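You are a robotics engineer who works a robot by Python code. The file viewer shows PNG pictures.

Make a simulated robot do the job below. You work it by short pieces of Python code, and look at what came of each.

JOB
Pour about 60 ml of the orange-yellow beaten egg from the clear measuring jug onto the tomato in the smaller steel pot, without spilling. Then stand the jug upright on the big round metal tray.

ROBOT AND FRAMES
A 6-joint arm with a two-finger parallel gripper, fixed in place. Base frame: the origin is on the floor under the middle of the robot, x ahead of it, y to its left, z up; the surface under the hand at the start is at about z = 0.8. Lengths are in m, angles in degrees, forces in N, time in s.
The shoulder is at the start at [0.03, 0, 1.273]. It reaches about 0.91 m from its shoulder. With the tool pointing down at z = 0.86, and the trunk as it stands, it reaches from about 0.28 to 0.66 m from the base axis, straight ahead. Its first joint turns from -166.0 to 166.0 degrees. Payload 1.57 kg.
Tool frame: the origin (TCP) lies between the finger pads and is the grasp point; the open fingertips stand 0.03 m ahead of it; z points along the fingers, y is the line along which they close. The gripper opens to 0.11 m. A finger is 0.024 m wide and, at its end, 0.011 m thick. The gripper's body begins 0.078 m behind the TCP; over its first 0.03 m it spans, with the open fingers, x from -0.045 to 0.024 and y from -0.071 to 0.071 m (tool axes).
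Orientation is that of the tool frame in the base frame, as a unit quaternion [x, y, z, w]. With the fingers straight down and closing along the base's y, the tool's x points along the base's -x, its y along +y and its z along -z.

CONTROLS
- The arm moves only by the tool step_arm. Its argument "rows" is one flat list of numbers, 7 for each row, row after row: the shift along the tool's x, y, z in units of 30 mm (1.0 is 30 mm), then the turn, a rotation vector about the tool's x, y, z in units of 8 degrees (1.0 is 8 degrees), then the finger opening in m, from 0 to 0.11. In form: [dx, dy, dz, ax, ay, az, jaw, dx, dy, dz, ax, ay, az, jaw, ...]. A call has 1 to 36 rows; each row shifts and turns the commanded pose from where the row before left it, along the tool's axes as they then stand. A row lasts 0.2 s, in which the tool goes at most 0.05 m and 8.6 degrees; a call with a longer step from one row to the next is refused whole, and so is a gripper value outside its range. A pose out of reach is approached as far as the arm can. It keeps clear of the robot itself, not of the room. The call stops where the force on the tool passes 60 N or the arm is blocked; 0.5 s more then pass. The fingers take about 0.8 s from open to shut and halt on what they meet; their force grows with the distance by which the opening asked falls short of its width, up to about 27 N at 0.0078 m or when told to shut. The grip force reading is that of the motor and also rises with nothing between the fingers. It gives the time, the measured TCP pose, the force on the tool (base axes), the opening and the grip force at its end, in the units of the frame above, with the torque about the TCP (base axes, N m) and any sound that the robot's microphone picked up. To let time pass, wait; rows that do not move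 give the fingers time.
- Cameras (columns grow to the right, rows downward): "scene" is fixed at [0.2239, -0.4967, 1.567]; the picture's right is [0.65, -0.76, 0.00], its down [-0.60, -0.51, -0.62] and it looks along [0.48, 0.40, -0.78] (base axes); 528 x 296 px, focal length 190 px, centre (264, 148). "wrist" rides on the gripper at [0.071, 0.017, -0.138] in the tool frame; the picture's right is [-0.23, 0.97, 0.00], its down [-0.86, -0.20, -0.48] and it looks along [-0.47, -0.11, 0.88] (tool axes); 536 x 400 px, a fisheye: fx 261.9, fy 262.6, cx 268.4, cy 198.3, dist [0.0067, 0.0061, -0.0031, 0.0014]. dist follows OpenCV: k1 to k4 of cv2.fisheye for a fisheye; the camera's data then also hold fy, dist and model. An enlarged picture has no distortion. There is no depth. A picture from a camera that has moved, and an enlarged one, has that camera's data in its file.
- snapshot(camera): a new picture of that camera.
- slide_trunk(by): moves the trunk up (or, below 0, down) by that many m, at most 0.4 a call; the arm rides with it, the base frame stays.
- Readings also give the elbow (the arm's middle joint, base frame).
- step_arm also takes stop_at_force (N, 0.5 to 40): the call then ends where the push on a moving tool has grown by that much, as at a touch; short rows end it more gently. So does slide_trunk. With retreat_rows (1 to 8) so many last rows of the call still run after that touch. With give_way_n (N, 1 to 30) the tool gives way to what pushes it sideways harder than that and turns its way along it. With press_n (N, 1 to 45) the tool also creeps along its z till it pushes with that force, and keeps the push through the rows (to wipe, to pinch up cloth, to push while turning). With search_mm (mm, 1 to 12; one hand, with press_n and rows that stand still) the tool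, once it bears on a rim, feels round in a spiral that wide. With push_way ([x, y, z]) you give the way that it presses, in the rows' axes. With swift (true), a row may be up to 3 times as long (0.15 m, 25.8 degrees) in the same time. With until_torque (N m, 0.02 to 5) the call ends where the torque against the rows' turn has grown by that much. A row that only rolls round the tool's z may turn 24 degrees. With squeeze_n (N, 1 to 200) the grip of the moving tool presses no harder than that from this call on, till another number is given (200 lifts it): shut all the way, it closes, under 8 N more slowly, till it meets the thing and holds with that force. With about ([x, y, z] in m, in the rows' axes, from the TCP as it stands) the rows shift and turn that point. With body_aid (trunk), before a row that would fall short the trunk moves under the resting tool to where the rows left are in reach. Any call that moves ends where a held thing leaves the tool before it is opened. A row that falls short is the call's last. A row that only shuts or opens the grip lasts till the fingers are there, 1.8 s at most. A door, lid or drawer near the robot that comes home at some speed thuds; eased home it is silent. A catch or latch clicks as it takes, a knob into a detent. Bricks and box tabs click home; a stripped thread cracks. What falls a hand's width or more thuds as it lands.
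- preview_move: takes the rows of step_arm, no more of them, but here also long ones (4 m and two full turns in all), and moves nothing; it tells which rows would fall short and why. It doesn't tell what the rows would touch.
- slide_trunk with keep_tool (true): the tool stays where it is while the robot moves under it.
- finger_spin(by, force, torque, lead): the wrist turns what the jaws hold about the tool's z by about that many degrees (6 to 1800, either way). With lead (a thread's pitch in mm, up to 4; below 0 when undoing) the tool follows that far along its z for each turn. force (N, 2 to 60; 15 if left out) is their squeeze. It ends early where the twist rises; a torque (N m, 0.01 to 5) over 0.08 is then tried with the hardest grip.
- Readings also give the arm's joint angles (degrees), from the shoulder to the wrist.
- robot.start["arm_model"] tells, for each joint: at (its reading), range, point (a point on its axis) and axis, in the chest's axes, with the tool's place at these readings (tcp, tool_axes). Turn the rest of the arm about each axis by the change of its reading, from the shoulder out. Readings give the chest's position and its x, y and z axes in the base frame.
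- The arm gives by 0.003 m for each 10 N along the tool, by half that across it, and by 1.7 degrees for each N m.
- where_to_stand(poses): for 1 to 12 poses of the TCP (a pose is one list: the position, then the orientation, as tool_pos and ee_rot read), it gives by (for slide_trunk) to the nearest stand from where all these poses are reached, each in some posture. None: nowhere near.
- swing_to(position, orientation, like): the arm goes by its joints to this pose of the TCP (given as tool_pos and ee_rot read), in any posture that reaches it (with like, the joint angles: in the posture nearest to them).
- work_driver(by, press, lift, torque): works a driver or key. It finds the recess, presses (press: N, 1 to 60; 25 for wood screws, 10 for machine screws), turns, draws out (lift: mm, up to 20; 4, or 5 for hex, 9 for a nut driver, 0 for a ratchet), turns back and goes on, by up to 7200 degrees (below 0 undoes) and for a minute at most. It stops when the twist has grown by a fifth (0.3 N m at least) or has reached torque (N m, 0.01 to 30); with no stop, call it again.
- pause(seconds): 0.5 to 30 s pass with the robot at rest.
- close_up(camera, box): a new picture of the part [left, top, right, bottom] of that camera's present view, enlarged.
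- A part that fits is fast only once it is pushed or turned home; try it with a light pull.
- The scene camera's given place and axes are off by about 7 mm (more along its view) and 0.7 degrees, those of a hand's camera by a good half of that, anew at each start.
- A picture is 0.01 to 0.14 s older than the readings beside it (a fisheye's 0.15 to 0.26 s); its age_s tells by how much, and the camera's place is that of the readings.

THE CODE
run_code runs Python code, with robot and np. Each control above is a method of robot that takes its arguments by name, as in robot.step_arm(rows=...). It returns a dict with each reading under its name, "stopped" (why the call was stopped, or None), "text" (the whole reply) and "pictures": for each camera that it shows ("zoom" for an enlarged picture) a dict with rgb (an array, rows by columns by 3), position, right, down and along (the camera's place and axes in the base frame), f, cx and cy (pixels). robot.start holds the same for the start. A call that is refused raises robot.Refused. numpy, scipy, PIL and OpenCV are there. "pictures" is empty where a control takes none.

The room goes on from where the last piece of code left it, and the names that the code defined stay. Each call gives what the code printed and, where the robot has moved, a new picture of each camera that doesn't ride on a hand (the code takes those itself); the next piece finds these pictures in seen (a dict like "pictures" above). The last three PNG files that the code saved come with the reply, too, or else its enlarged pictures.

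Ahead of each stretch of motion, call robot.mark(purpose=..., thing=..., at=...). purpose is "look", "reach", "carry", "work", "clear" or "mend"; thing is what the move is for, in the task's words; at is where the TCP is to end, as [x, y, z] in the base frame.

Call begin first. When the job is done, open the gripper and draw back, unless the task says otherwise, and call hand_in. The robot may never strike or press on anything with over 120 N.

Request:
begin()

```text
The code runs in /workdir/runs/start0.
clock: 0.0
tool_pos: [0.5258, 0.0513, 1.1315]
ee_rot: [0.001, 1.0, 0.0, 0.0]
wrist_force: [-0.8, -0.2, -0.4]
moment: [-0.02, 0.01, 0.0]
finger_gap: 0.11
finger_force: 0.0
joint angles: [-5.9, 34.4, 0.0, 92.8, -16.7, 61.9, -10.8]
elbow: [0.2532, 0.0214, 1.5343]
trunk travel left (down, up): [-0.266, 0.324]
chest position: [0.0001, -0.0008, 1.2733]
chest axes: [[1.0, 0.0, 0.0], [0.0, 1.0, 0.0], [0.0, 0.0, 1.0]]
at 0 s; pictures: scene
```

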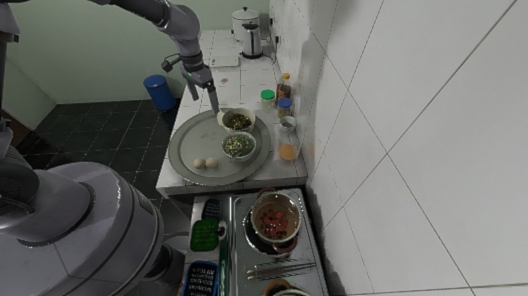

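```python
from PIL import Image
import json
print(robot.start.keys())
print(robot.start['arm_model'])
print({k:v for k,v in robot.start['pictures']['scene'].items() if k!='rgb'})
def save(p,name,s=1):
    im=Image.fromarray(p['rgb'])
    if s!=1: im=im.resize((int(im.width*s),int(im.height*s)),Image.LANCZOS)
    im.save(name)
w=robot.snapshot(camera='wrist'); print(w['text']); W0=w['pictures']['wrist']; save(W0,'w0.png',2)
print({k:v for k,v in W0.items() if k!='rgb'})
z=robot.close_up(camera='scene',box=[160,70,330,200]); print(z['text']); Z0=z['pictures']['zoom']; save(Z0,'z0.png')
print({k:v for k,v in Z0.items() if k!='rgb'},Z0['rgb'].shape)
z=robot.close_up(camera='scene',box=[180,166,350,296]); Z1=z['pictures']['zoom']; save(Z1,'z1.png')
```

```text
dict_keys(['stopped', 'text', 'clock', 'tool_pos', 'ee_rot', 'wrist_force', 'moment', 'finger_gap', 'finger_force', 'joint angles', 'elbow', 'trunk travel left (down, up)', 'chest position', 'chest axes', 'pictures', 'arm_model'])
{'at': [-5.91, 34.39, 0.0, 92.76, -16.68, 61.85, -10.77], 'range': [[-164.0, 164.0], [-84.0, 118.0], [0.0, 0.0], [2.0, 147.0], [-164.0, 164.0], [-164.0, 164.0], [-172.0, 172.0]], 'point': [[0.03, 0.0, -0.1619], [0.03, 0.0, 0.0], [0.0878, 0.006, 0.085], [0.2528, 0.0231, 0.2626], [0.3551, 0.0337, 0.2305], [0.5259, 0.0514, 0.1003], [0.5259, 0.0514, 0.0303]], 'axis': [[0.0, 0.0, -1.0], [-0.103, 0.9947, 0.0], [0.0, 0.0, 0.0], [-0.103, 0.9947, 0.0], [0.7928, 0.0821, -0.604], [0.1617, 0.8507, -0.5002], [-0.0001, 0.0, -1.0]], 'slides': [False, False, False, False, False, False, False], 'tcp': [0.5258, 0.0514, -0.1427], 'tool_axes': [[-1.0, 0.0001, 0.0001], [0.0001, 1.0, 0.0], [-0.0001, 0.0, -1.0]]}
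{'position': array([ 0.2239, -0.4967,  1.567 ]), 'right': array([ 0.6465, -0.7629,  0.    ]), 'down': array([-0.5964, -0.5054, -0.6236]), 'along': array([ 0.4758,  0.4032, -0.7817]), 'f': 190.1, 'cx': 264.0, 'cy': 148.0, 'age_s': 0.026}
taken
{'position': array([0.4541, 0.0689, 1.2695]), 'right': array([ 2.279e-01,  9.737e-01, -3.000e-04]), 'down': array([ 0.8552, -0.2   ,  0.4782]), 'along': array([ 0.4656, -0.1092, -0.8782]), 'f': 261.9, 'cx': 268.4, 'cy': 198.3, 'fy': 262.6, 'dist': array([ 0.0067,  0.0061, -0.0031,  0.0014]), 'model': 'fisheye', 'age_s': 0.212}
2.28 times; it has an f, cx and cy of its own
{'position': array([ 0.2239, -0.4967,  1.567 ]), 'right': array([ 0.6465, -0.7629,  0.    ]), 'down': array([-0.5964, -0.5054, -0.6236]), 'along': array([ 0.4758,  0.4032, -0.7817]), 'f': 432.8, 'cx': 307.3, 'cy': 177.6, 'age_s': 0.026} (296, 528, 3)
at 0 s; pictures: w0.png, z0.png, z1.png
```

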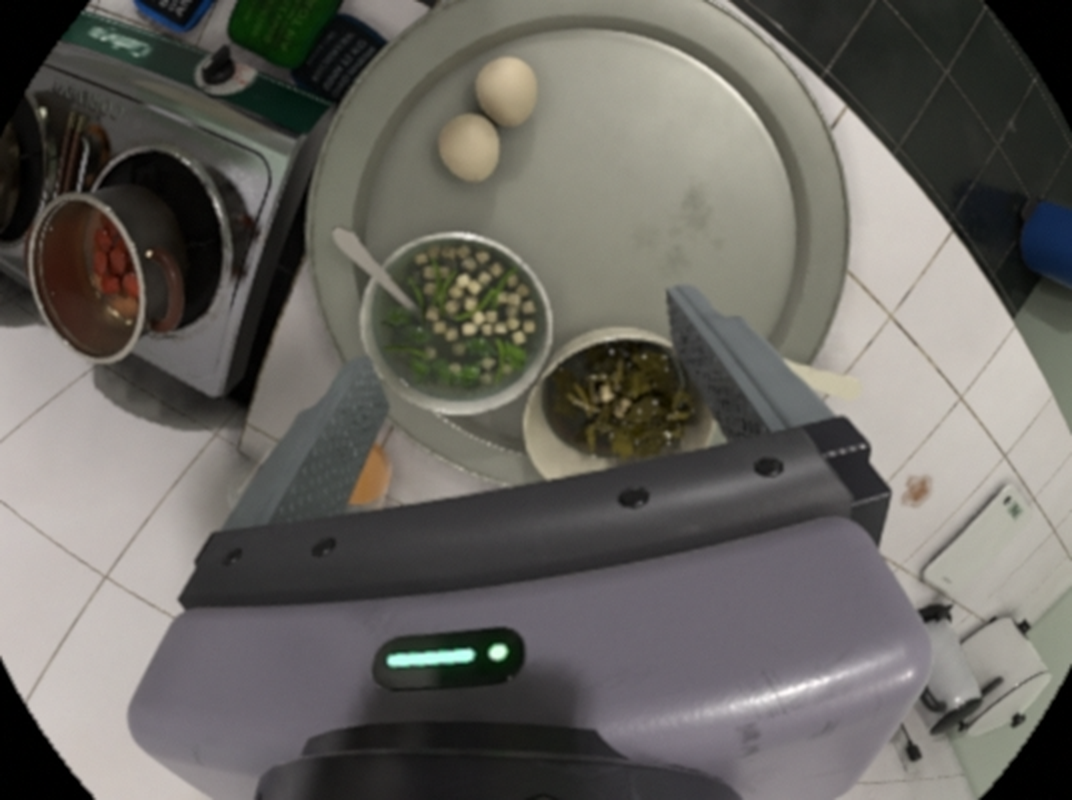

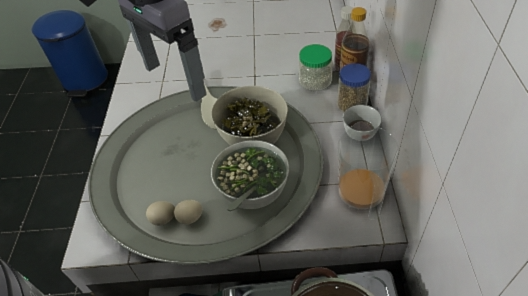

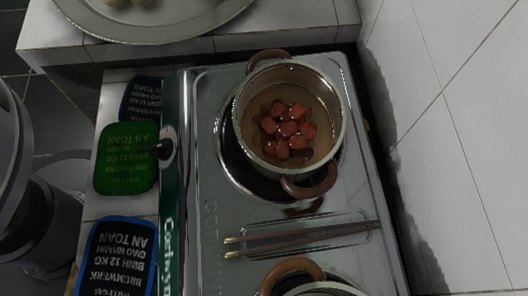

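```python
z=robot.close_up(camera='scene',box=[245,115,333,165]); print(z['text']); Z2=z['pictures']['zoom']; save(Z2,'z2.png',2)
print({k:v for k,v in Z2.items() if k!='rgb'},Z2['rgb'].shape)
z=robot.close_up(camera='scene',box=[215,183,339,253]); Z3=z['pictures']['zoom']; save(Z3,'z3.png',2)
S0=robot.start['pictures']['scene']; save(S0,'s0.png',3)
```

```text
5.92 times; it has an f, cx and cy of its own
{'position': array([ 0.2239, -0.4967,  1.567 ]), 'right': array([ 0.6465, -0.7629,  0.    ]), 'down': array([-0.5964, -0.5054, -0.6236]), 'along': array([ 0.4758,  0.4032, -0.7817]), 'f': 1125.2, 'cx': 116.0, 'cy': 195.4, 'age_s': 0.026} (296, 528, 3)
at 0 s; pictures: z2.png, z3.png, s0.png
```

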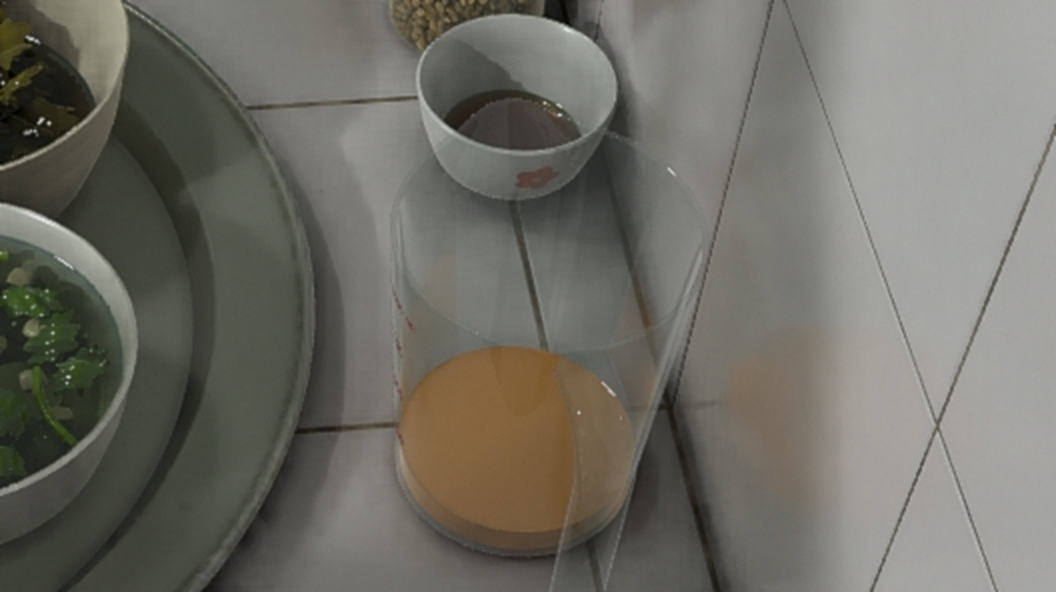

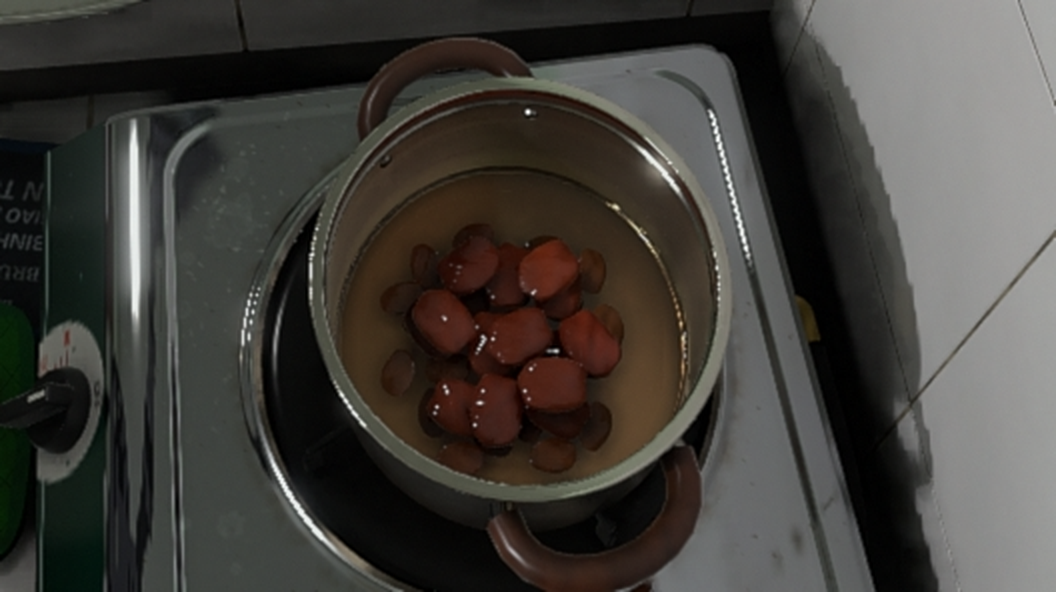

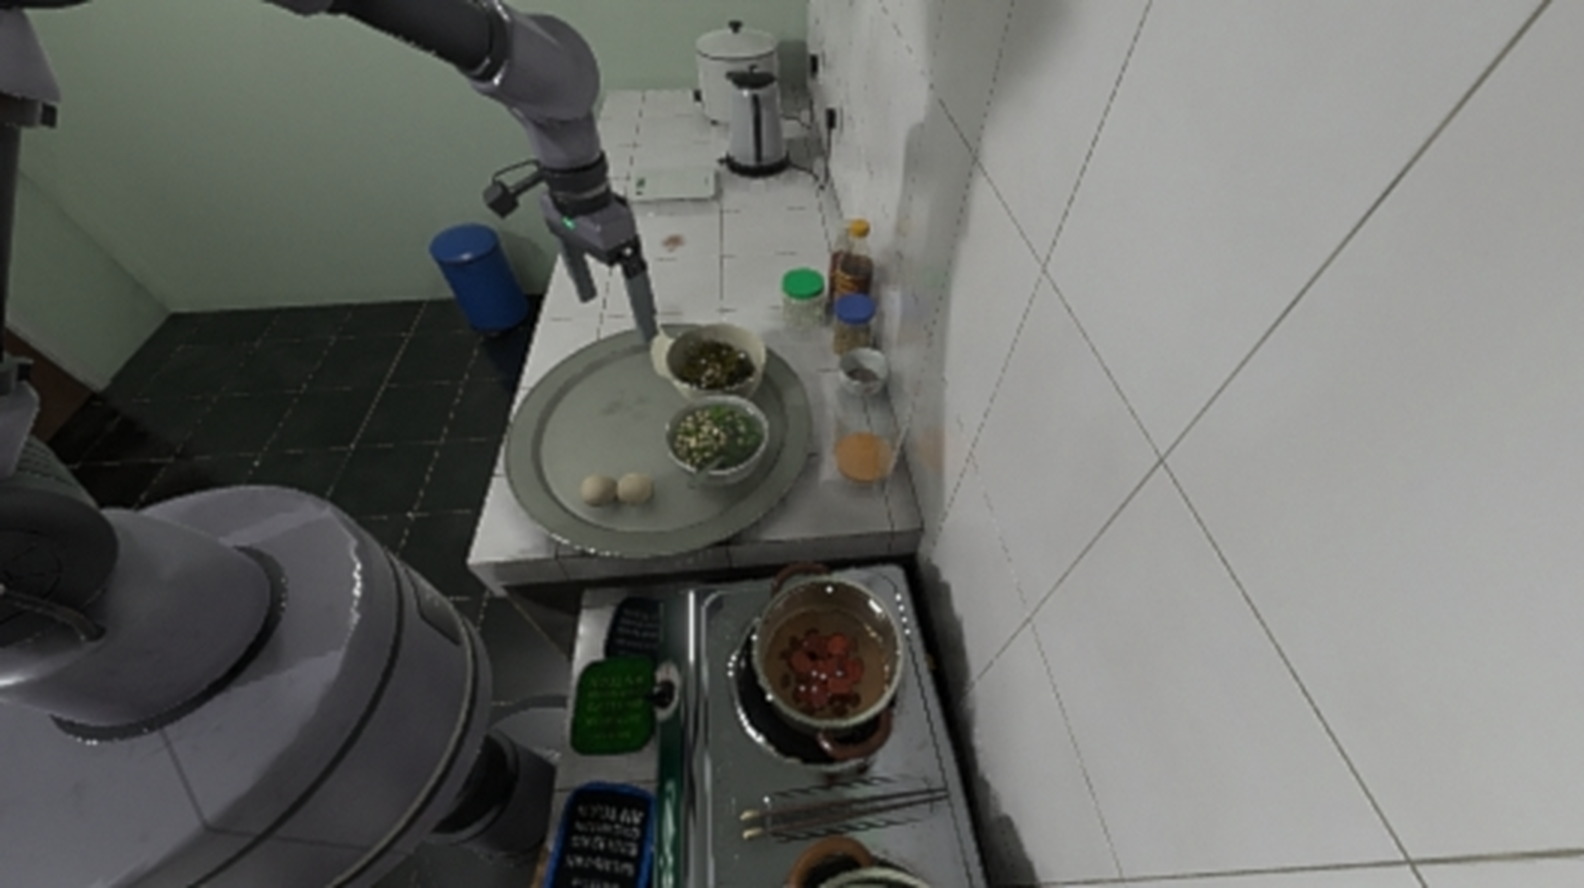

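```python
import cv2
from scipy.spatial.transform import Rotation as R
def avg(cam,box,n=4):
    ims=[]
    for i in range(n):
        p=robot.close_up(camera=cam,box=box)['pictures']['zoom']; ims.append(p['rgb'].astype(float))
    p=dict(p); p['f32']=np.mean(ims,0); p['rgb']=p['f32'].round().astype(np.uint8); return p
def enh(p,name,s=2,g=4):
    a=p.get('f32',p['rgb'].astype(float))
    a=cv2.resize(a,None,fx=s,fy=s,interpolation=cv2.INTER_CUBIC)
    b=cv2.GaussianBlur(a,(0,0),12*s/2)
    o=np.clip(128+0.5*(b-128)+g*(a-b),0,255).astype(np.uint8)
    Image.fromarray(o).save(name); return o
J1=avg('scene',[245,112,333,161]); enh(J1,'j1.png')
J2=avg('scene',[245,135,333,184]); enh(J2,'j2.png')
save(J2,'j3.png',2)
for p in (J1,J2): print(p['f'],p['cx'],p['cy'],p['rgb'].shape)
```

```text
1140.4 114.0 217.0 (296, 528, 3)
1140.4 114.0 79.0 (296, 528, 3)
at 0 s; pictures: j1.png, j2.png, j3.png
```

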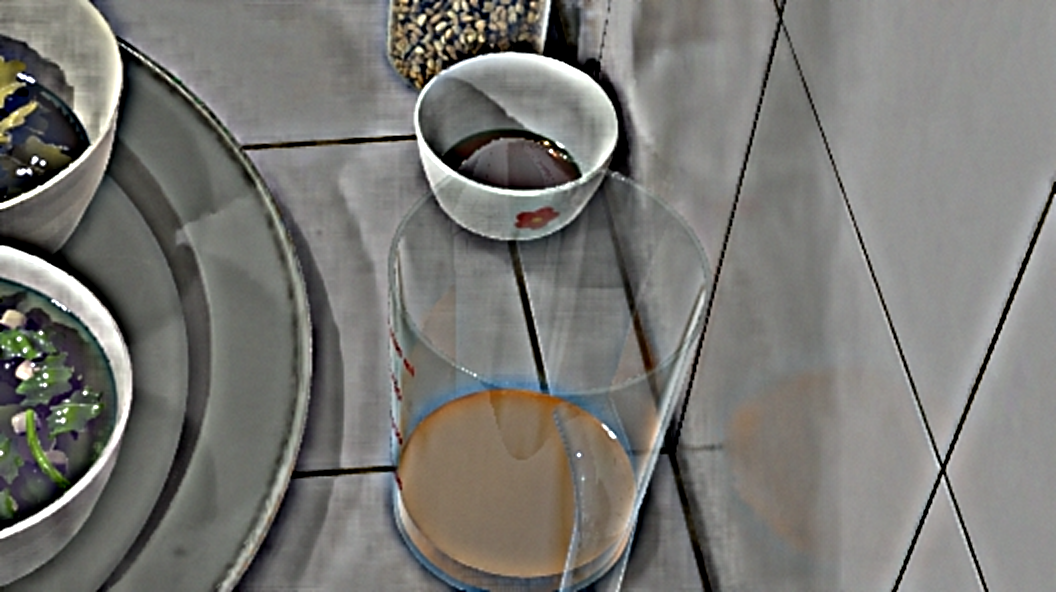

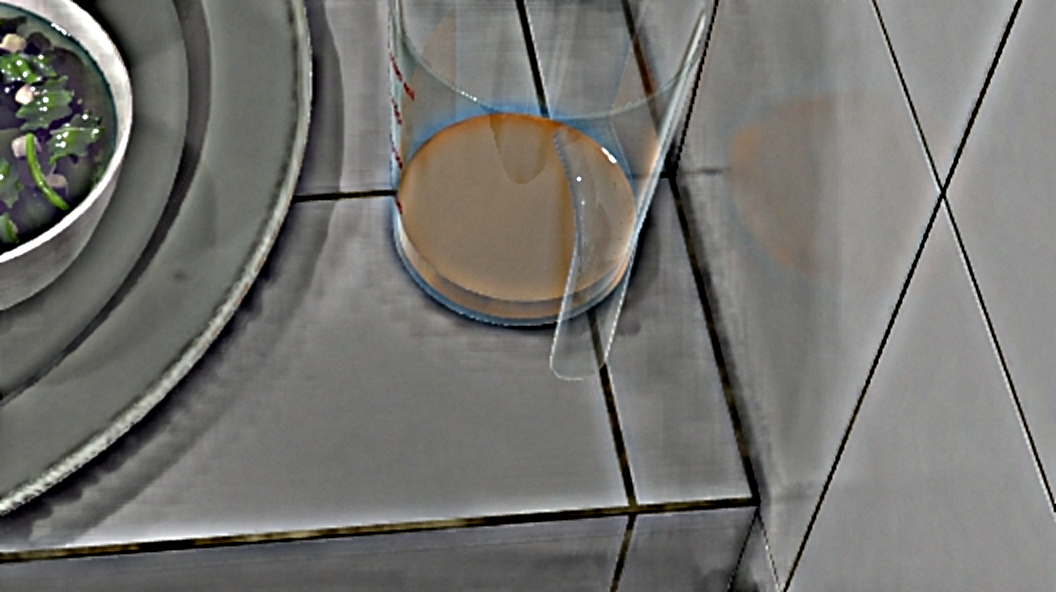

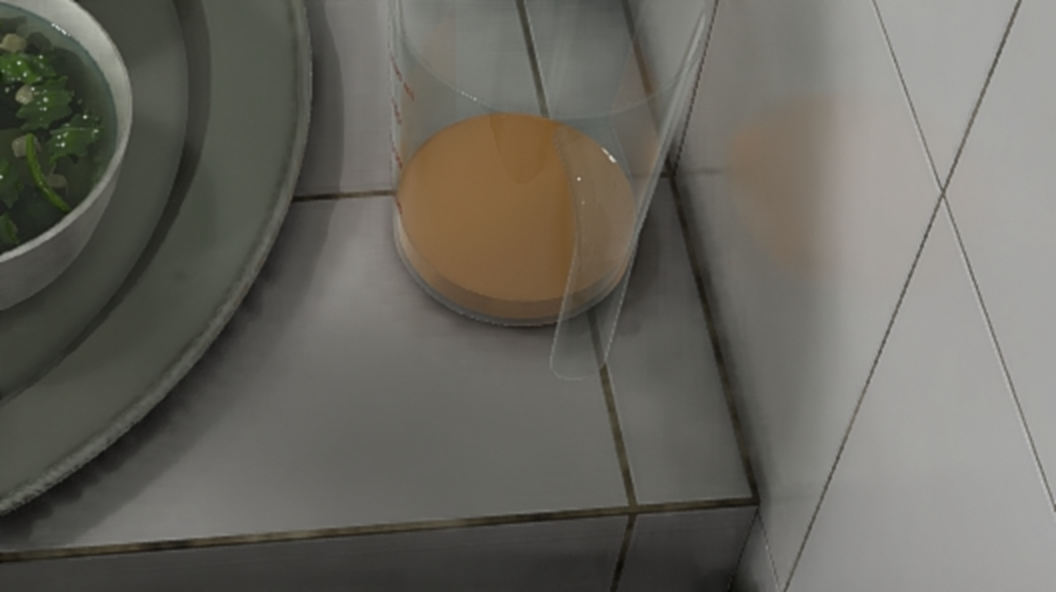

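```python
def ray(p,u,v,s=1):
    u=(u+0.5)/s-0.5 if False else u/s; v=v/s
    if p.get('model')=='fisheye':
        K=np.array([[p['f'],0,p['cx']],[0,p['fy'],p['cy']],[0,0,1]])
        xy=cv2.fisheye.undistortPoints(np.array([[[u,v]]],float),K,np.array(p['dist'],float))[0,0]
    else: xy=((u-p['cx'])/p['f'],(v-p['cy'])/p.get('fy',p['f']))
    d=np.array(p['along'])+xy[0]*np.array(p['right'])+xy[1]*np.array(p['down'])
    return np.array(p['position']),d/np.linalg.norm(d)
def atz(p,u,v,z,s=1):
    o,d=ray(p,u,v,s); return o+d*(z-o[2])/d[2]
def proj(p,X,s=1):
    X=np.atleast_2d(X)-p['position']
    c=np.stack([X@p['right'],X@p['down'],X@p['along']],1)
    if p.get('model')=='fisheye':
        r=np.hypot(c[:,0],c[:,1]); th=np.arctan2(r,c[:,2]); k=p['dist']
        td=th*(1+k[0]*th**2+k[1]*th**4+k[2]*th**6+k[3]*th**8)
        uv=np.stack([p['cx']+p['f']*td*c[:,0]/r,p['cy']+p['fy']*td*c[:,1]/r],1)
    else: uv=np.stack([p['cx']+p['f']*c[:,0]/c[:,2],p['cy']+p.get('fy',p['f'])*c[:,1]/c[:,2]],1)
    return uv*s
def tri(*rays):
    A=np.zeros((3,3));b=np.zeros(3)
    for o,d in rays:
        M=np.eye(3)-np.outer(d,d);A+=M;b+=M@o
    X=np.linalg.solve(A,b)
    return X,[round(float(np.linalg.norm(np.cross(X-o,d))),4) for o,d in rays]
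np.set_printoptions(precision=4,suppress=True)
for n,(u,v) in dict(corner=(757,500),wall2=(672,175),edgeL=(0,556),baseL=(394,225),baseR=(634,235),baseF=(520,326),tileX=(632,510)).items():
    print(n,atz(J2,u,v,0.8,2))
print('eggs',tri(ray(Z0,160,213),ray(W0,506,91,2)),tri(ray(Z0,188,212),ray(W0,469,147,2)))
print('corner',tri(ray(J2,757,500,2),ray(W0,240,452,2)))
print('counter front',atz(Z0,62,266,0.8),atz(Z0,125,50,0.8))
A=avg('wrist',[0,60,150,220],2); save(A,'a.png',2); print({k:v for k,v in A.items() if k not in('rgb','f32')})
B=avg('wrist',[80,140,240,280],2); save(B,'b.png',2)
C=avg('scene',[155,90,305,200],2); save(C,'c.png',2)
```

```text
corner [ 0.6939 -0.3648  0.8   ]
wall2 [ 0.8064 -0.252   0.8   ]
edgeL [ 0.4884 -0.1597  0.8   ]
baseL [ 0.7084 -0.1776  0.8   ]
baseR [ 0.7692 -0.2575  0.8   ]
baseF [ 0.7008 -0.2481  0.8   ]
tileX [ 0.6592 -0.3307  0.8   ]
eggs (array([0.4104, 0.0542, 0.8271]), [0.0028, 0.0028]) (array([0.4488, 0.0134, 0.8264]), [0.0021, 0.0021])
corner (array([ 0.6964, -0.3643,  0.7967]), [0.0004, 0.0004])
counter front [0.2134 0.1212 0.8   ] [0.7105 0.624  0.8   ]
{'position': array([0.4541, 0.0689, 1.2695]), 'right': array([ 0.2279,  0.9737, -0.0003]), 'down': array([ 0.8552, -0.2   ,  0.4782]), 'along': array([ 0.4656, -0.1092, -0.8782]), 'f': 235.7, 'cx': 505.2, 'cy': 505.2, 'age_s': 0.212}
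at 0 s; pictures: a.png, b.png, c.png
```

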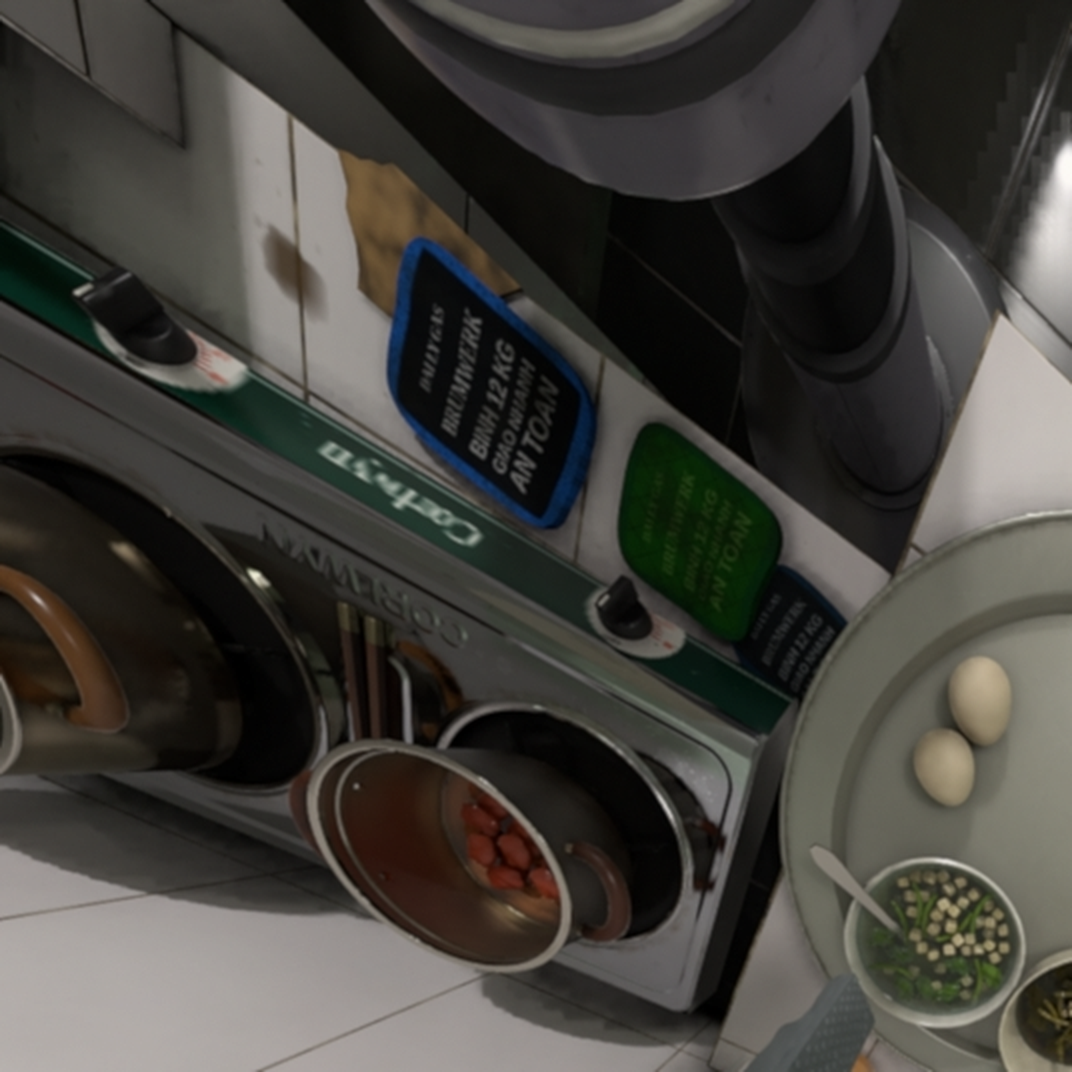

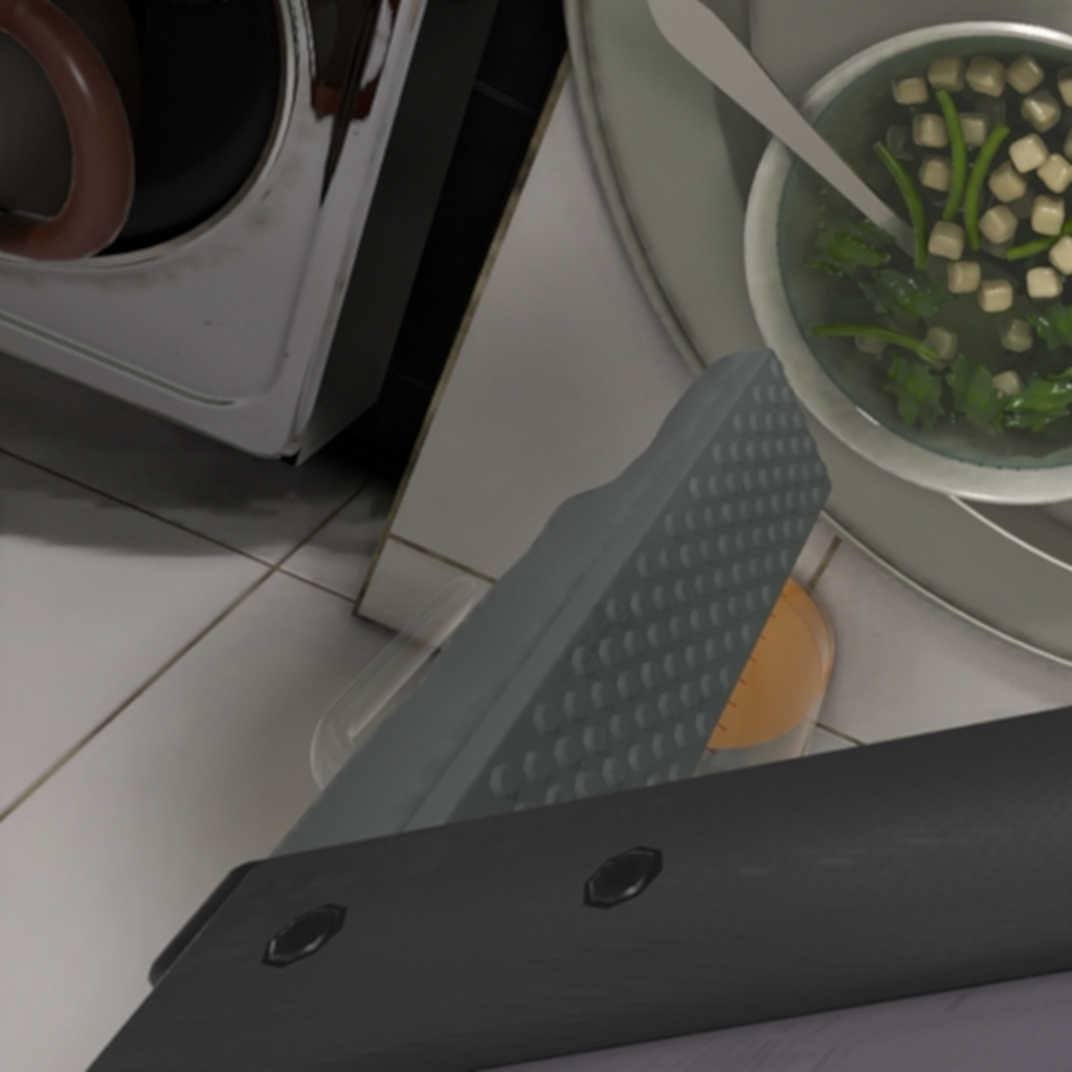

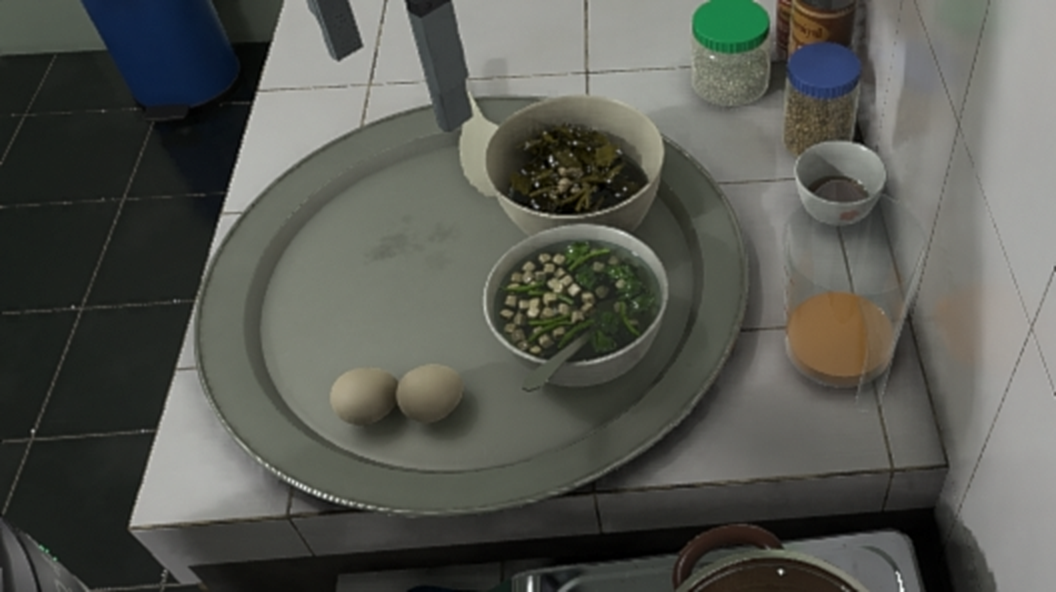

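```python
from scipy.optimize import least_squares
def circ(c,r,n=360):
    t=np.linspace(0,2*np.pi,n); return np.array(c)+r*np.stack([np.cos(t),np.sin(t),0*t],1)
def fitc(obs,x0,z=None):
    def f(x):
        zz=x[2] if z is None else z
        return [np.linalg.norm(atz(p,u,v,zz,s)[:2]-x[:2])-x[3] for p,s,pts in obs for u,v in pts]+([x[2]-z] if z is not None else [])
    r=least_squares(f,x0); return r.x,np.abs(r.fun).max()
E1=np.array([1,1,0])/2**.5; E2=np.array([1,-1,0])/2**.5; UP=np.array([0,0,1.])
def cf(X): X=np.array(X)[:3]; return np.array([X@E1,X@E2,X[2]])
def bf(a,b,z): return a*E1+b*E2+z*UP
pot=fitc([(Z3,2,[(308,265),(520,76),(732,280),(520,502),(350,158),(660,125),(680,432),(365,430)]),(A,2,[(307,800),(380,741),(572,905),(505,973),(390,920),(500,790)])],[.5,-.4,.9,.09]); print('pot',pot,cf(pot[0]))
tray=fitc([(C,2,[(195,330),(748,270),(420,517),(510,96),(260,460),(650,445),(300,158)]),(W0,2,[(306,220),(851,225),(345,90),(800,70),(440,460),(825,335)])],[.5,.1,.82,.25]); print('tray',tray,cf(tray[0]))
tray_in=fitc([(C,2,[(261,320),(430,470),(310,420),(330,205),(560,437)]),(W0,2,[(796,230),(590,30),(730,85),(368,210),(420,95)])],[.5,.1,.81,.2]); print('tray in',tray_in)
b1=fitc([(C,2,[(483,300),(669,290),(575,224),(575,367)]),(W0,2,[(361,320),(553,320),(455,232),(455,415)])],[.6,-.05,.86,.07]); print('bowl1',b1,cf(b1[0]))
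b2=fitc([(C,2,[(485,160),(664,150),(575,95),(575,216)]),(W0,2,[(523,425),(620,327),(550,362),(545,475)])],[.7,.05,.86,.07]); print('bowl2',b2,cf(b2[0]))
for z in (0.797,0.80):
    jb=fitc([(J2,2,[(394,228),(420,285),(470,318),(520,326),(580,313),(620,282)])],[.74,-.21,.8,.05],z); print('jug base',jb,cf(jb[0]))
for z in (0.81,0.815,0.82):
    jl=fitc([(J2,2,[(398,205),(515,113),(634,210),(520,302),(430,143),(600,143),(435,272),(603,272)])],[.74,-.21,.8,.05],z); print('liquid',jl)
for z in (0.92,0.93,0.94,0.95,.96):
    jr=fitc([(J1,2,[(390,265),(405,215),(425,340),(490,385),(560,396),(640,380),(695,330),(711,275),(690,225),(640,185)])],[.74,-.21,.8,.05],z); print('rim',jr,'spout',atz(J1,510,138,z,2))
print('handle end',tri(ray(J2,578,375,2),ray(B,468,582,2)))
print('spoon',tri(ray(C,530,385,2),ray(W0,340,235,2)))
```

```text
pot (array([ 0.4308, -0.3776,  0.8913,  0.0886]), np.float64(0.004112116693875012)) [0.0376 0.5716 0.8913]
tray (array([0.5684, 0.0886, 0.8256, 0.2575]), np.float64(0.004832295551268073)) [0.4646 0.3393 0.8256]
tray in (array([0.5661, 0.089 , 0.8088, 0.2009]), np.float64(0.0046746497835965795))
bowl1 (array([ 0.5891, -0.0317,  0.8708,  0.0815]), np.float64(0.0009881670120621827)) [0.3941 0.439  0.8708]
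bowl2 (array([0.7046, 0.088 , 0.8822, 0.0879]), np.float64(0.004180328042502707)) [0.5605 0.436  0.8822]
jug base (array([ 0.7416, -0.2155,  0.797 ,  0.0503]), np.float64(0.00045299973719352404)) [0.372  0.6767 0.797 ]
jug base (array([ 0.7395, -0.2166,  0.8   ,  0.0501]), np.float64(0.0004512372014659344)) [0.3698 0.6761 0.8   ]
liquid (array([ 0.7437, -0.2141,  0.81  ,  0.0492]), np.float64(0.0016982335177780708))
liquid (array([ 0.7403, -0.216 ,  0.815 ,  0.0489]), np.float64(0.0016870167625965202))
liquid (array([ 0.7368, -0.2179,  0.82  ,  0.0486]), np.float64(0.0016758000674105891))
rim (array([ 0.7587, -0.2056,  0.92  ,  0.0616]), np.float64(0.0014680568688348258)) spout [ 0.8085 -0.151   0.92  ]
rim (array([ 0.7504, -0.2101,  0.93  ,  0.0607]), np.float64(0.0014453671462155704)) spout [ 0.7994 -0.1563  0.93  ]
rim (array([ 0.7421, -0.2146,  0.94  ,  0.0597]), np.float64(0.00142267643719729)) spout [ 0.7904 -0.1617  0.94  ]
rim (array([ 0.7339, -0.2191,  0.95  ,  0.0588]), np.float64(0.0013999862266098964)) spout [ 0.7813 -0.167   0.95  ]
rim (array([ 0.7256, -0.2236,  0.96  ,  0.0578]), np.float64(0.0013772960578368257)) spout [ 0.7723 -0.1723  0.96  ]
handle end (array([ 0.6776, -0.2876,  0.8278]), [0.0016, 0.0016])
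spoon (array([ 0.4844, -0.0888,  0.8958]), [0.0013, 0.0013])
at 0 s; pictures: none, as the robot has not moved
```

```python
AM=robot.start['arm_model']
q0=np.array(AM['at']); PT=np.array(AM['point']); AX=np.array(AM['axis'])
def fk(q,chest=np.array([0,0,1.2733]),pts=False):
    Rm=np.eye(3); t=np.zeros(3); P=[]
    for i in range(7):
        P.append(Rm@PT[i]+t+chest)
        if i==2: continue
        Ri=R.from_rotvec(AX[i]/np.linalg.norm(AX[i])*np.radians(q[i]-q0[i])).as_matrix()
        t=t+Rm@(PT[i]-Ri@PT[i]); Rm=Rm@Ri
    out=(Rm@np.array(AM['tcp'])+t+chest, Rm@np.array(AM['tool_axes']).T)
    return out+(np.array(P),) if pts else out
def ik(p,Rt,qs,cz=1.2733):
    idx=[0,1,3,4,5,6]
    def f(x):
        q=np.zeros(7); q[idx]=x; pp,RR=fk(q,np.array([0,0,cz]))
        return np.r_[(pp-p)*5,R.from_matrix(RR@Rt.T).as_rotvec()]
    r=least_squares(f,np.array(qs)[idx]); q=np.zeros(7); q[idx]=r.x; return q,np.linalg.norm(r.fun)
def Rjug(yaw,tilt=0): return (R.from_euler('z',yaw,degrees=True)*R.from_euler('y',tilt,degrees=True)).as_matrix()
def grasp(al,hx=-0.09,hz=0.09,ahead=0.012):
    a=np.radians(al); z=np.array([0,-np.cos(a),-np.sin(a)]); x=np.array([0,np.sin(a),-np.cos(a)]); y=np.cross(z,x)
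    return np.array([hx,0,hz])-ahead*z,np.stack([x,y,z],1)
def interp(a,b,n):
    rv=R.from_matrix(b[1]@a[1].T).as_rotvec()
    return [(a[0]+(b[0]-a[0])*s,R.from_rotvec(rv*s).as_matrix()@a[1]) for s in np.linspace(0,1,n+1)[1:]]
P0=(np.array(robot.start['tool_pos']),R.from_quat(robot.start['ee_rot']).as_matrix())
JC=np.array([0.7416,-0.2155,0.797]); LIP=np.array([0.071,0,0.143])
print('big pot',[cf(atz(Z1,310,283,z)) for z in (0.92,0.95,0.98)],[cf(atz(A,20,725,z,2)) for z in (0.92,0.95,0.98)])
for al in (35,45):
  for cz in (1.2733,1.15):
    g=grasp(al)
    def tool(o,Rj): return (o+Rj@g[0],Rj@g[1])
    G=tool(JC,Rjug(48)); pre=(G[0]-0.08*G[1][:,2],G[1])
    lift=tool(JC+[-0.02,0.02,0.14],Rjug(48))
    over=tool(bf(-0.04,0.572,0.93),Rjug(45))
    pours=[tool(bf(0.02,0.572,zl)-Rjug(45,t)@LIP,Rjug(45,t)) for t,zl in((45,1.0),(70,.95),(85,.93))]
    pl=tool(np.array([0.54,0.18,0.95]),Rjug(70)); pl2=tool(np.array([0.54,0.18,0.805]),Rjug(70))
    q=q0; cur=P0; print('alpha',al,'cz',cz)
    for n,T in [('pre',pre),('G',G),('lift',lift),('over',over)]+[('pour',p) for p in pours]+[('over',over),('pl',pl),('pl2',pl2)]:
        for T2 in interp(cur,T,8): q,e=ik(*T2,q,cz)
        cur=T; print(' ',n,T[0],q.round(0),round(e,4))
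```

```text
big pot [array([-0.1778,  0.5688,  0.92  ]), array([-0.1785,  0.5661,  0.95  ]), array([-0.1792,  0.5633,  0.98  ])] [array([-0.1733,  0.5906,  0.92  ]), array([-0.1267,  0.5633,  0.95  ]), array([-0.0801,  0.536 ,  0.98  ])]
alpha 35 cz 1.2733
  pre [ 0.6254 -0.232   0.9398] [  12.   67.    0.   96. -154.   48.  155.] 0.0
  G [ 0.6741 -0.2758  0.8939] [  16.   79.    0.   75. -149.   38.  149.] 0.0
  lift [ 0.6541 -0.2558  1.0339] [  14.   56.    0.   95. -143.   36.  145.] 0.0
  over [ 0.3056 -0.4894  1.0269] [  69.   49.    0.  121. -222.   54.  172.] 0.0
  pour [ 0.3081 -0.4869  1.0812] [  53.   45.    0.  128. -180.   70.  108.] 0.0
  pour [ 0.3421 -0.453   1.0855] [  40.   53.    0.  125. -169.   92.   78.] 0.0
  pour [ 0.3692 -0.4258  1.0864] [  32.   60.    0.  120. -166.  106.   61.] 0.0
  over [ 0.3056 -0.4894  1.0269] [  69.   49.    0.  121. -222.   54.  172.] 0.0
  pl [0.5    0.0988 1.0469] [ -31.   43.    0.  131. -142.   60.  158.] 0.0
  pl2 [0.5    0.0988 0.9019] [ -31.   69.    0.  118. -153.   71.  167.] 0.0
alpha 35 cz 1.15
  pre [ 0.6254 -0.232   0.9398] [  12.   49.    0.  104. -143.   39.  147.] 0.0
  G [ 0.6741 -0.2758  0.8939] [  16.   61.    0.   87. -141.   33.  143.] 0.0
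  lift [ 0.6541 -0.2558  1.0339] [  14.   41.    0.   97. -120.   28.  124.] 0.0
  over [ 0.3056 -0.4894  1.0269] [  69.   29.    0.  124. -228.   37.  191.] 0.0
  pour [ 0.3081 -0.4869  1.0812] [  53.   24.    0.  130. -167.   49.  105.] 0.0
  pour [ 0.3421 -0.453   1.0855] [  40.   32.    0.  130. -159.   77.   73.] 0.0
  pour [ 0.3692 -0.4258  1.0864] [  32.   38.    0.  128. -159.   93.   56.] 0.0
  over [ 0.3056 -0.4894  1.0269] [  69.   29.    0.  124. -228.   37.  191.] 0.0
  pl [0.5    0.0988 1.0469] [ -31.   21.    0.  133. -122.   49.  137.] 0.0
  pl2 [0.5    0.0988 0.9019] [ -31.   47.    0.  130. -145.   62.  161.] 0.0
alpha 45 cz 1.2733
  pre [ 0.633  -0.2389  0.9521] [  15.   63.    0.   91. -137.   29.  145.] 0.0
  G [ 0.6751 -0.2767  0.8955] [  17.   77.    0.   71. -125.   23.  133.] 0.0
  lift [ 0.6551 -0.2567  1.0355] [  16.   55.    0.   89. -113.   22.  122.] 0.0
  over [ 0.3065 -0.4904  1.0285] [  67.   45.    0.  117. -222.   34.  185.] 0.0
  pour [ 0.3098 -0.4871  1.0824] [  49.   42.    0.  123. -158.   56.  100.] 0.0
  pour [ 0.3441 -0.4528  1.0861] [  35.   53.    0.  119. -150.   84.   73.] 0.0
  pour [ 0.3713 -0.4256  1.0865] [  28.   60.    0.  114. -149.  101.   57.] 0.0
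  over [ 0.3065 -0.4904  1.0285] [  67.   45.    0.  117. -222.   34.  185.] 0.0
  pl [0.5012 0.0983 1.0485] [ -27.   38.    0.  129. -132.   43.  153.] 0.0
  pl2 [0.5012 0.0983 0.9035] [ -27.   64.    0.  119. -149.   54.  168.] 0.0
alpha 45 cz 1.15
  pre [ 0.633  -0.2389  0.9521] [  15.   47.    0.   97. -111.   23.  121.] 0.0
  G [ 0.6751 -0.2767  0.8955] [  17.   60.    0.   81. -106.   20.  114.] 0.0
  lift [ 0.6551 -0.2567  1.0355] [ 16.  41.   0.  90. -74.  23.  80.] 0.0
  over [ 0.3065 -0.4904  1.0285] [  67.   27.    0.  118. -249.   20.  222.] 0.0
  pour [ 0.3098 -0.4871  1.0824] [  49.   23.    0.  124. -138.   41.   85.] 0.0
  pour [ 0.3441 -0.4528  1.0861] [  35.   32.    0.  124. -140.   74.   63.] 0.0
  pour [ 0.3713 -0.4256  1.0865] [  28.   40.    0.  121. -144.   93.   49.] 0.0
  over [ 0.3065 -0.4904  1.0285] [  67.   27.    0.  118. -249.   20.  222.] 0.0
  pl [0.5012 0.0983 1.0485] [ -27.   18.    0.  128. -101.   36.  120.] 0.0
  pl2 [0.5012 0.0983 0.9035] [ -27.   42.    0.  128. -136.   45.  157.] 0.0
at 0 s; pictures: none, as the robot has not moved
```

```python
g=grasp(40)
def tool(o,Rj): return (o+Rj@g[0],Rj@g[1])
G=tool(JC,Rjug(48)); pre=(G[0]-0.13*G[1][:,2],G[1])
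qp,e=ik(*pre,[12,60,0,100,35,-40,-30]); print(pre,qp,e)
for s in np.linspace(0,1,11):
    p,Rt=fk(q0+(qp-q0)*s)
    print(round(s,1),cf(p),'tipL',cf(p+Rt@[0,0.06,0.03]),'cam',cf(p+Rt@[0.095,0.017,-0.138]))
def pose7(T): return [float(x) for x in np.r_[T[0],R.from_matrix(T[1]).as_quat()]]
pours=[tool(bf(0.02,0.572,zl)-Rjug(45,t)@LIP,Rjug(45,t)) for t,zl in((0,1.07),(45,1.0),(70,.95),(88,.92))]
print(robot.where_to_stand(poses=[pose7(T) for T in [pre,G]+pours+[tool(np.array([0.54,0.18,0.95]),Rjug(70)),tool(np.array([0.54,0.18,0.805]),Rjug(70))]])['text'])
for yaw in (50,70,90,110,130,150):
    T=tool(np.array([0.54,0.18,0.805]),Rjug(yaw)); T2=(T[0]-0.08*T[1][:,2],T[1]); T3=(T[0]+[0,0,0.13],T[1])
    print(yaw,T[0],ik(*T,[-30,60,0,120,30,-60,-20])[0].round(0),robot.where_to_stand(poses=[pose7(T),pose7(T2),pose7(T3)])['text'])
```

```text
(array([ 0.6005, -0.2096,  0.9783]), array([[-0.4777,  0.6691,  0.5693],
       [ 0.4301,  0.7431, -0.5126],
       [-0.766 ,  0.    , -0.6428]])) [ 11.1488  57.7684   0.     104.6059  53.0093 -41.5078  -4.6984] 4.6088962366248725e-12
0.0 [0.4081 0.3355 1.1306] tipL [0.4506 0.293  1.1006] cam [0.353  0.2563 1.2686]
0.1 [0.4227 0.3525 1.1059] tipL [0.4693 0.3122 1.0795] cam [0.3568 0.2685 1.2361]
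0.2 [0.4338 0.3728 1.0839] tipL [0.4845 0.3357 1.0606] cam [0.3605 0.281  1.2045]
0.3 [0.4399 0.3965 1.0643] tipL [0.4947 0.3638 1.0438] cam [0.3631 0.2943 1.174 ]
0.4 [0.4398 0.4232 1.0468] tipL [0.4983 0.396  1.0285] cam [0.364  0.3089 1.1446]
0.5 [0.4322 0.4519 1.0311] tipL [0.4938 0.4313 1.0144] cam [0.3621 0.3247 1.1163]
0.6 [0.4165 0.4814 1.0169] tipL [0.4804 0.4682 1.0011] cam [0.3565 0.3417 1.0892]
0.7 [0.3925 0.51   1.0044] tipL [0.4575 0.5047 0.9888] cam [0.3464 0.3591 1.0633]
0.8 [0.3604 0.5358 0.9935] tipL [0.4254 0.5389 0.9774] cam [0.3312 0.3762 1.0386]
0.9 [0.3212 0.5573 0.9847] tipL [0.3849 0.5688 0.9673] cam [0.3106 0.3921 1.0155]
1.0 [0.2764 0.5729 0.9783] tipL [0.3376 0.5927 0.959 ] cam [0.2847 0.4054 0.9942]
by: -0.1
50 [0.4751 0.117  0.9027] [-38.  67.   0. 110.  96. -58.  11.] by: 0.0
70 [0.5006 0.0986 0.9027] [-29.  66.   0. 119.  63. -63.  22.] by: 0.0
90 [0.5308 0.09   0.9027] [-16.  66.   0. 121.  33. -66.  20.] by: 0.0
110 [0.5621 0.0923 0.9027] [ -5.  67.   0. 115.   1. -60.  16.] by: 0.0
130 [0.5908 0.1051 0.9027] [  2.  68.   0. 103. -35. -51.  22.] by: 0.0
150 [0.6133 0.127  0.9027] [  4.  73.   0.  85. -71. -51.  43.] by: 0.0
at 0 s; pictures: scene
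```

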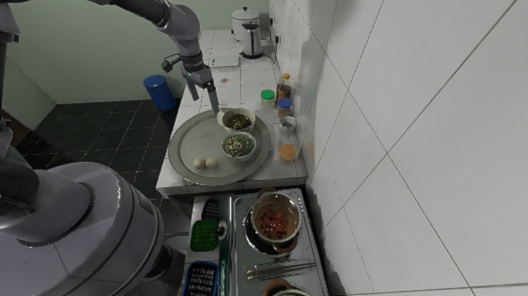

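```python
for n,T in [('pre',pre),('G',G)]+[('pour',p) for p in pours]:
    print(n,T[0],robot.where_to_stand(poses=[pose7(T)])['text'])
for al in (40,45):
  g=grasp(al)
  for yaw in (25,35,45,55,65):
    out=[];q=qp
    for t,zl in((0,1.07),(45,1.0),(70,.95),(80,.93),(88,.92)):
        Rj=Rjug(yaw,t); lip=np.array([0.4308,-0.3776,zl])-0.02*Rjug(yaw)[:,0]
        T=tool(lip-Rj@LIP,Rj); q,e=ik(*T,q); out.append(robot.where_to_stand(poses=[pose7(T)])['text'])
    print(al,yaw,out,q.round(0))
```

```text
pre [ 0.6005 -0.2096  0.9783] by: 0.0
G [ 0.6745 -0.2762  0.8947] by: -0.2
pour [ 0.2983 -0.4977  1.0247] by: 0.0
pour [ 0.309  -0.487   1.0818] by: 0.0
pour [ 0.3431 -0.4529  1.0858] by: 0.0
pour [ 0.3761 -0.4198  1.0793] by: 0.0
40 25 ['by: 0.0', 'by: 0.0', 'by: 0.0', 'by: 0.0', 'by: 0.0'] [  23.   65.    0.  103.  116. -105.  -67.]
40 35 ['by: 0.0', 'by: 0.0', 'by: 0.0', 'by: 0.0', 'by: 0.0'] [  25.   63.    0.  110.  103. -104.  -62.]
40 45 ['by: 0.0', 'by: 0.0', 'by: 0.0', 'by: 0.0', 'by: 0.0'] [  29.   62.    0.  115.   90. -106.  -57.]
40 55 ['by: 0.0', 'by: 0.0', 'by: 0.0', 'by: 0.0', 'by: 0.0'] [  34.   62.    0.  119.   76. -109.  -53.]
40 65 ['by: 0.0', 'by: 0.0', 'by: 0.0', 'by: 0.0', 'by: 0.0'] [  40.   62.    0.  121.   61. -112.  -51.]
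45 25 ['by: 0.0', 'by: 0.0', 'by: 0.0', 'by: 0.0', 'by: 0.0'] [  22.   66.    0.   98.  122. -107.  -71.]
45 35 ['by: 0.0', 'by: 0.0', 'by: 0.0', 'by: 0.0', 'by: 0.0'] [  24.   64.    0.  106.  109. -104.  -66.]
45 45 ['by: 0.0', 'by: 0.0', 'by: 0.0', 'by: 0.0', 'by: 0.0'] [  27.   63.    0.  112.   96. -104.  -61.]
45 55 ['by: 0.0', 'by: 0.0', 'by: 0.0', 'by: 0.0', 'by: 0.0'] [  32.   62.    0.  116.   82. -106.  -56.]
45 65 ['by: 0.0', 'by: 0.0', 'by: 0.0', 'by: 0.0', 'by: 0.0'] [  37.   62.    0.  119.   68. -109.  -53.]
at 0 s; pictures: scene
```

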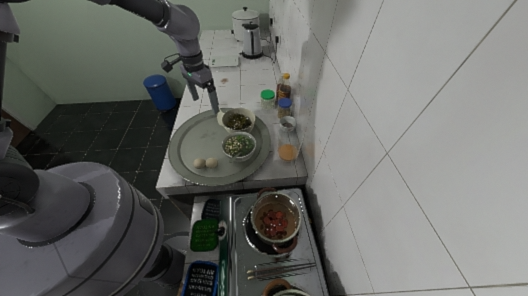

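```python
def draw(p,lines,name,s=2,img=None):
    im=cv2.resize(p['rgb'],None,fx=s,fy=s,interpolation=cv2.INTER_CUBIC) if img is None else img.copy()
    cols=[(255,0,0),(0,255,0),(0,128,255),(255,255,0),(255,0,255),(0,255,255)]
    for i,L in enumerate(lines):
        uv=proj(p,np.array(L),s)
        if len(uv)==1: cv2.circle(im,tuple(int(round(x)) for x in uv[0]),3,cols[i%6],1)
        else: cv2.polylines(im,[np.round(uv*16).astype(np.int32)],False,cols[i%6],1,cv2.LINE_AA,4)
    Image.fromarray(im).save(name)
L=[]
for z in (0.8,0.9,0.95):
    L.append([bf(a,0.065,z) for a in np.linspace(0.5,0.235,10)]+[bf(0.235,b,z) for b in np.linspace(0.065,0.5,10)])
led=tri(ray(Z1,103,70),ray(A,893,575,2)); print(cf(atz(Z1,103,70,0.65)),cf(atz(A,893,575,0.65,2)),cf(atz(A,604,356,0.65,2)),cf(atz(Z1,80,225,0.65)))
for z in (0.65,0.75,0.8): L.append([bf(a,0.25,z) for a in np.linspace(-0.3,0.235,10)])
D=avg('wrist',[60,0,330,120],1); draw(D,L,'a.png',2); draw(S0,L,'b.png',3); draw(A,L,'c.png',2)
```

```text
[0.2472 0.1876 0.65  ] [0.1879 0.2013 0.65  ] [-0.0817  0.2022  0.65  ] [-0.0534  0.1895  0.65  ]
at 0 s; pictures: a.png, b.png, c.png
```

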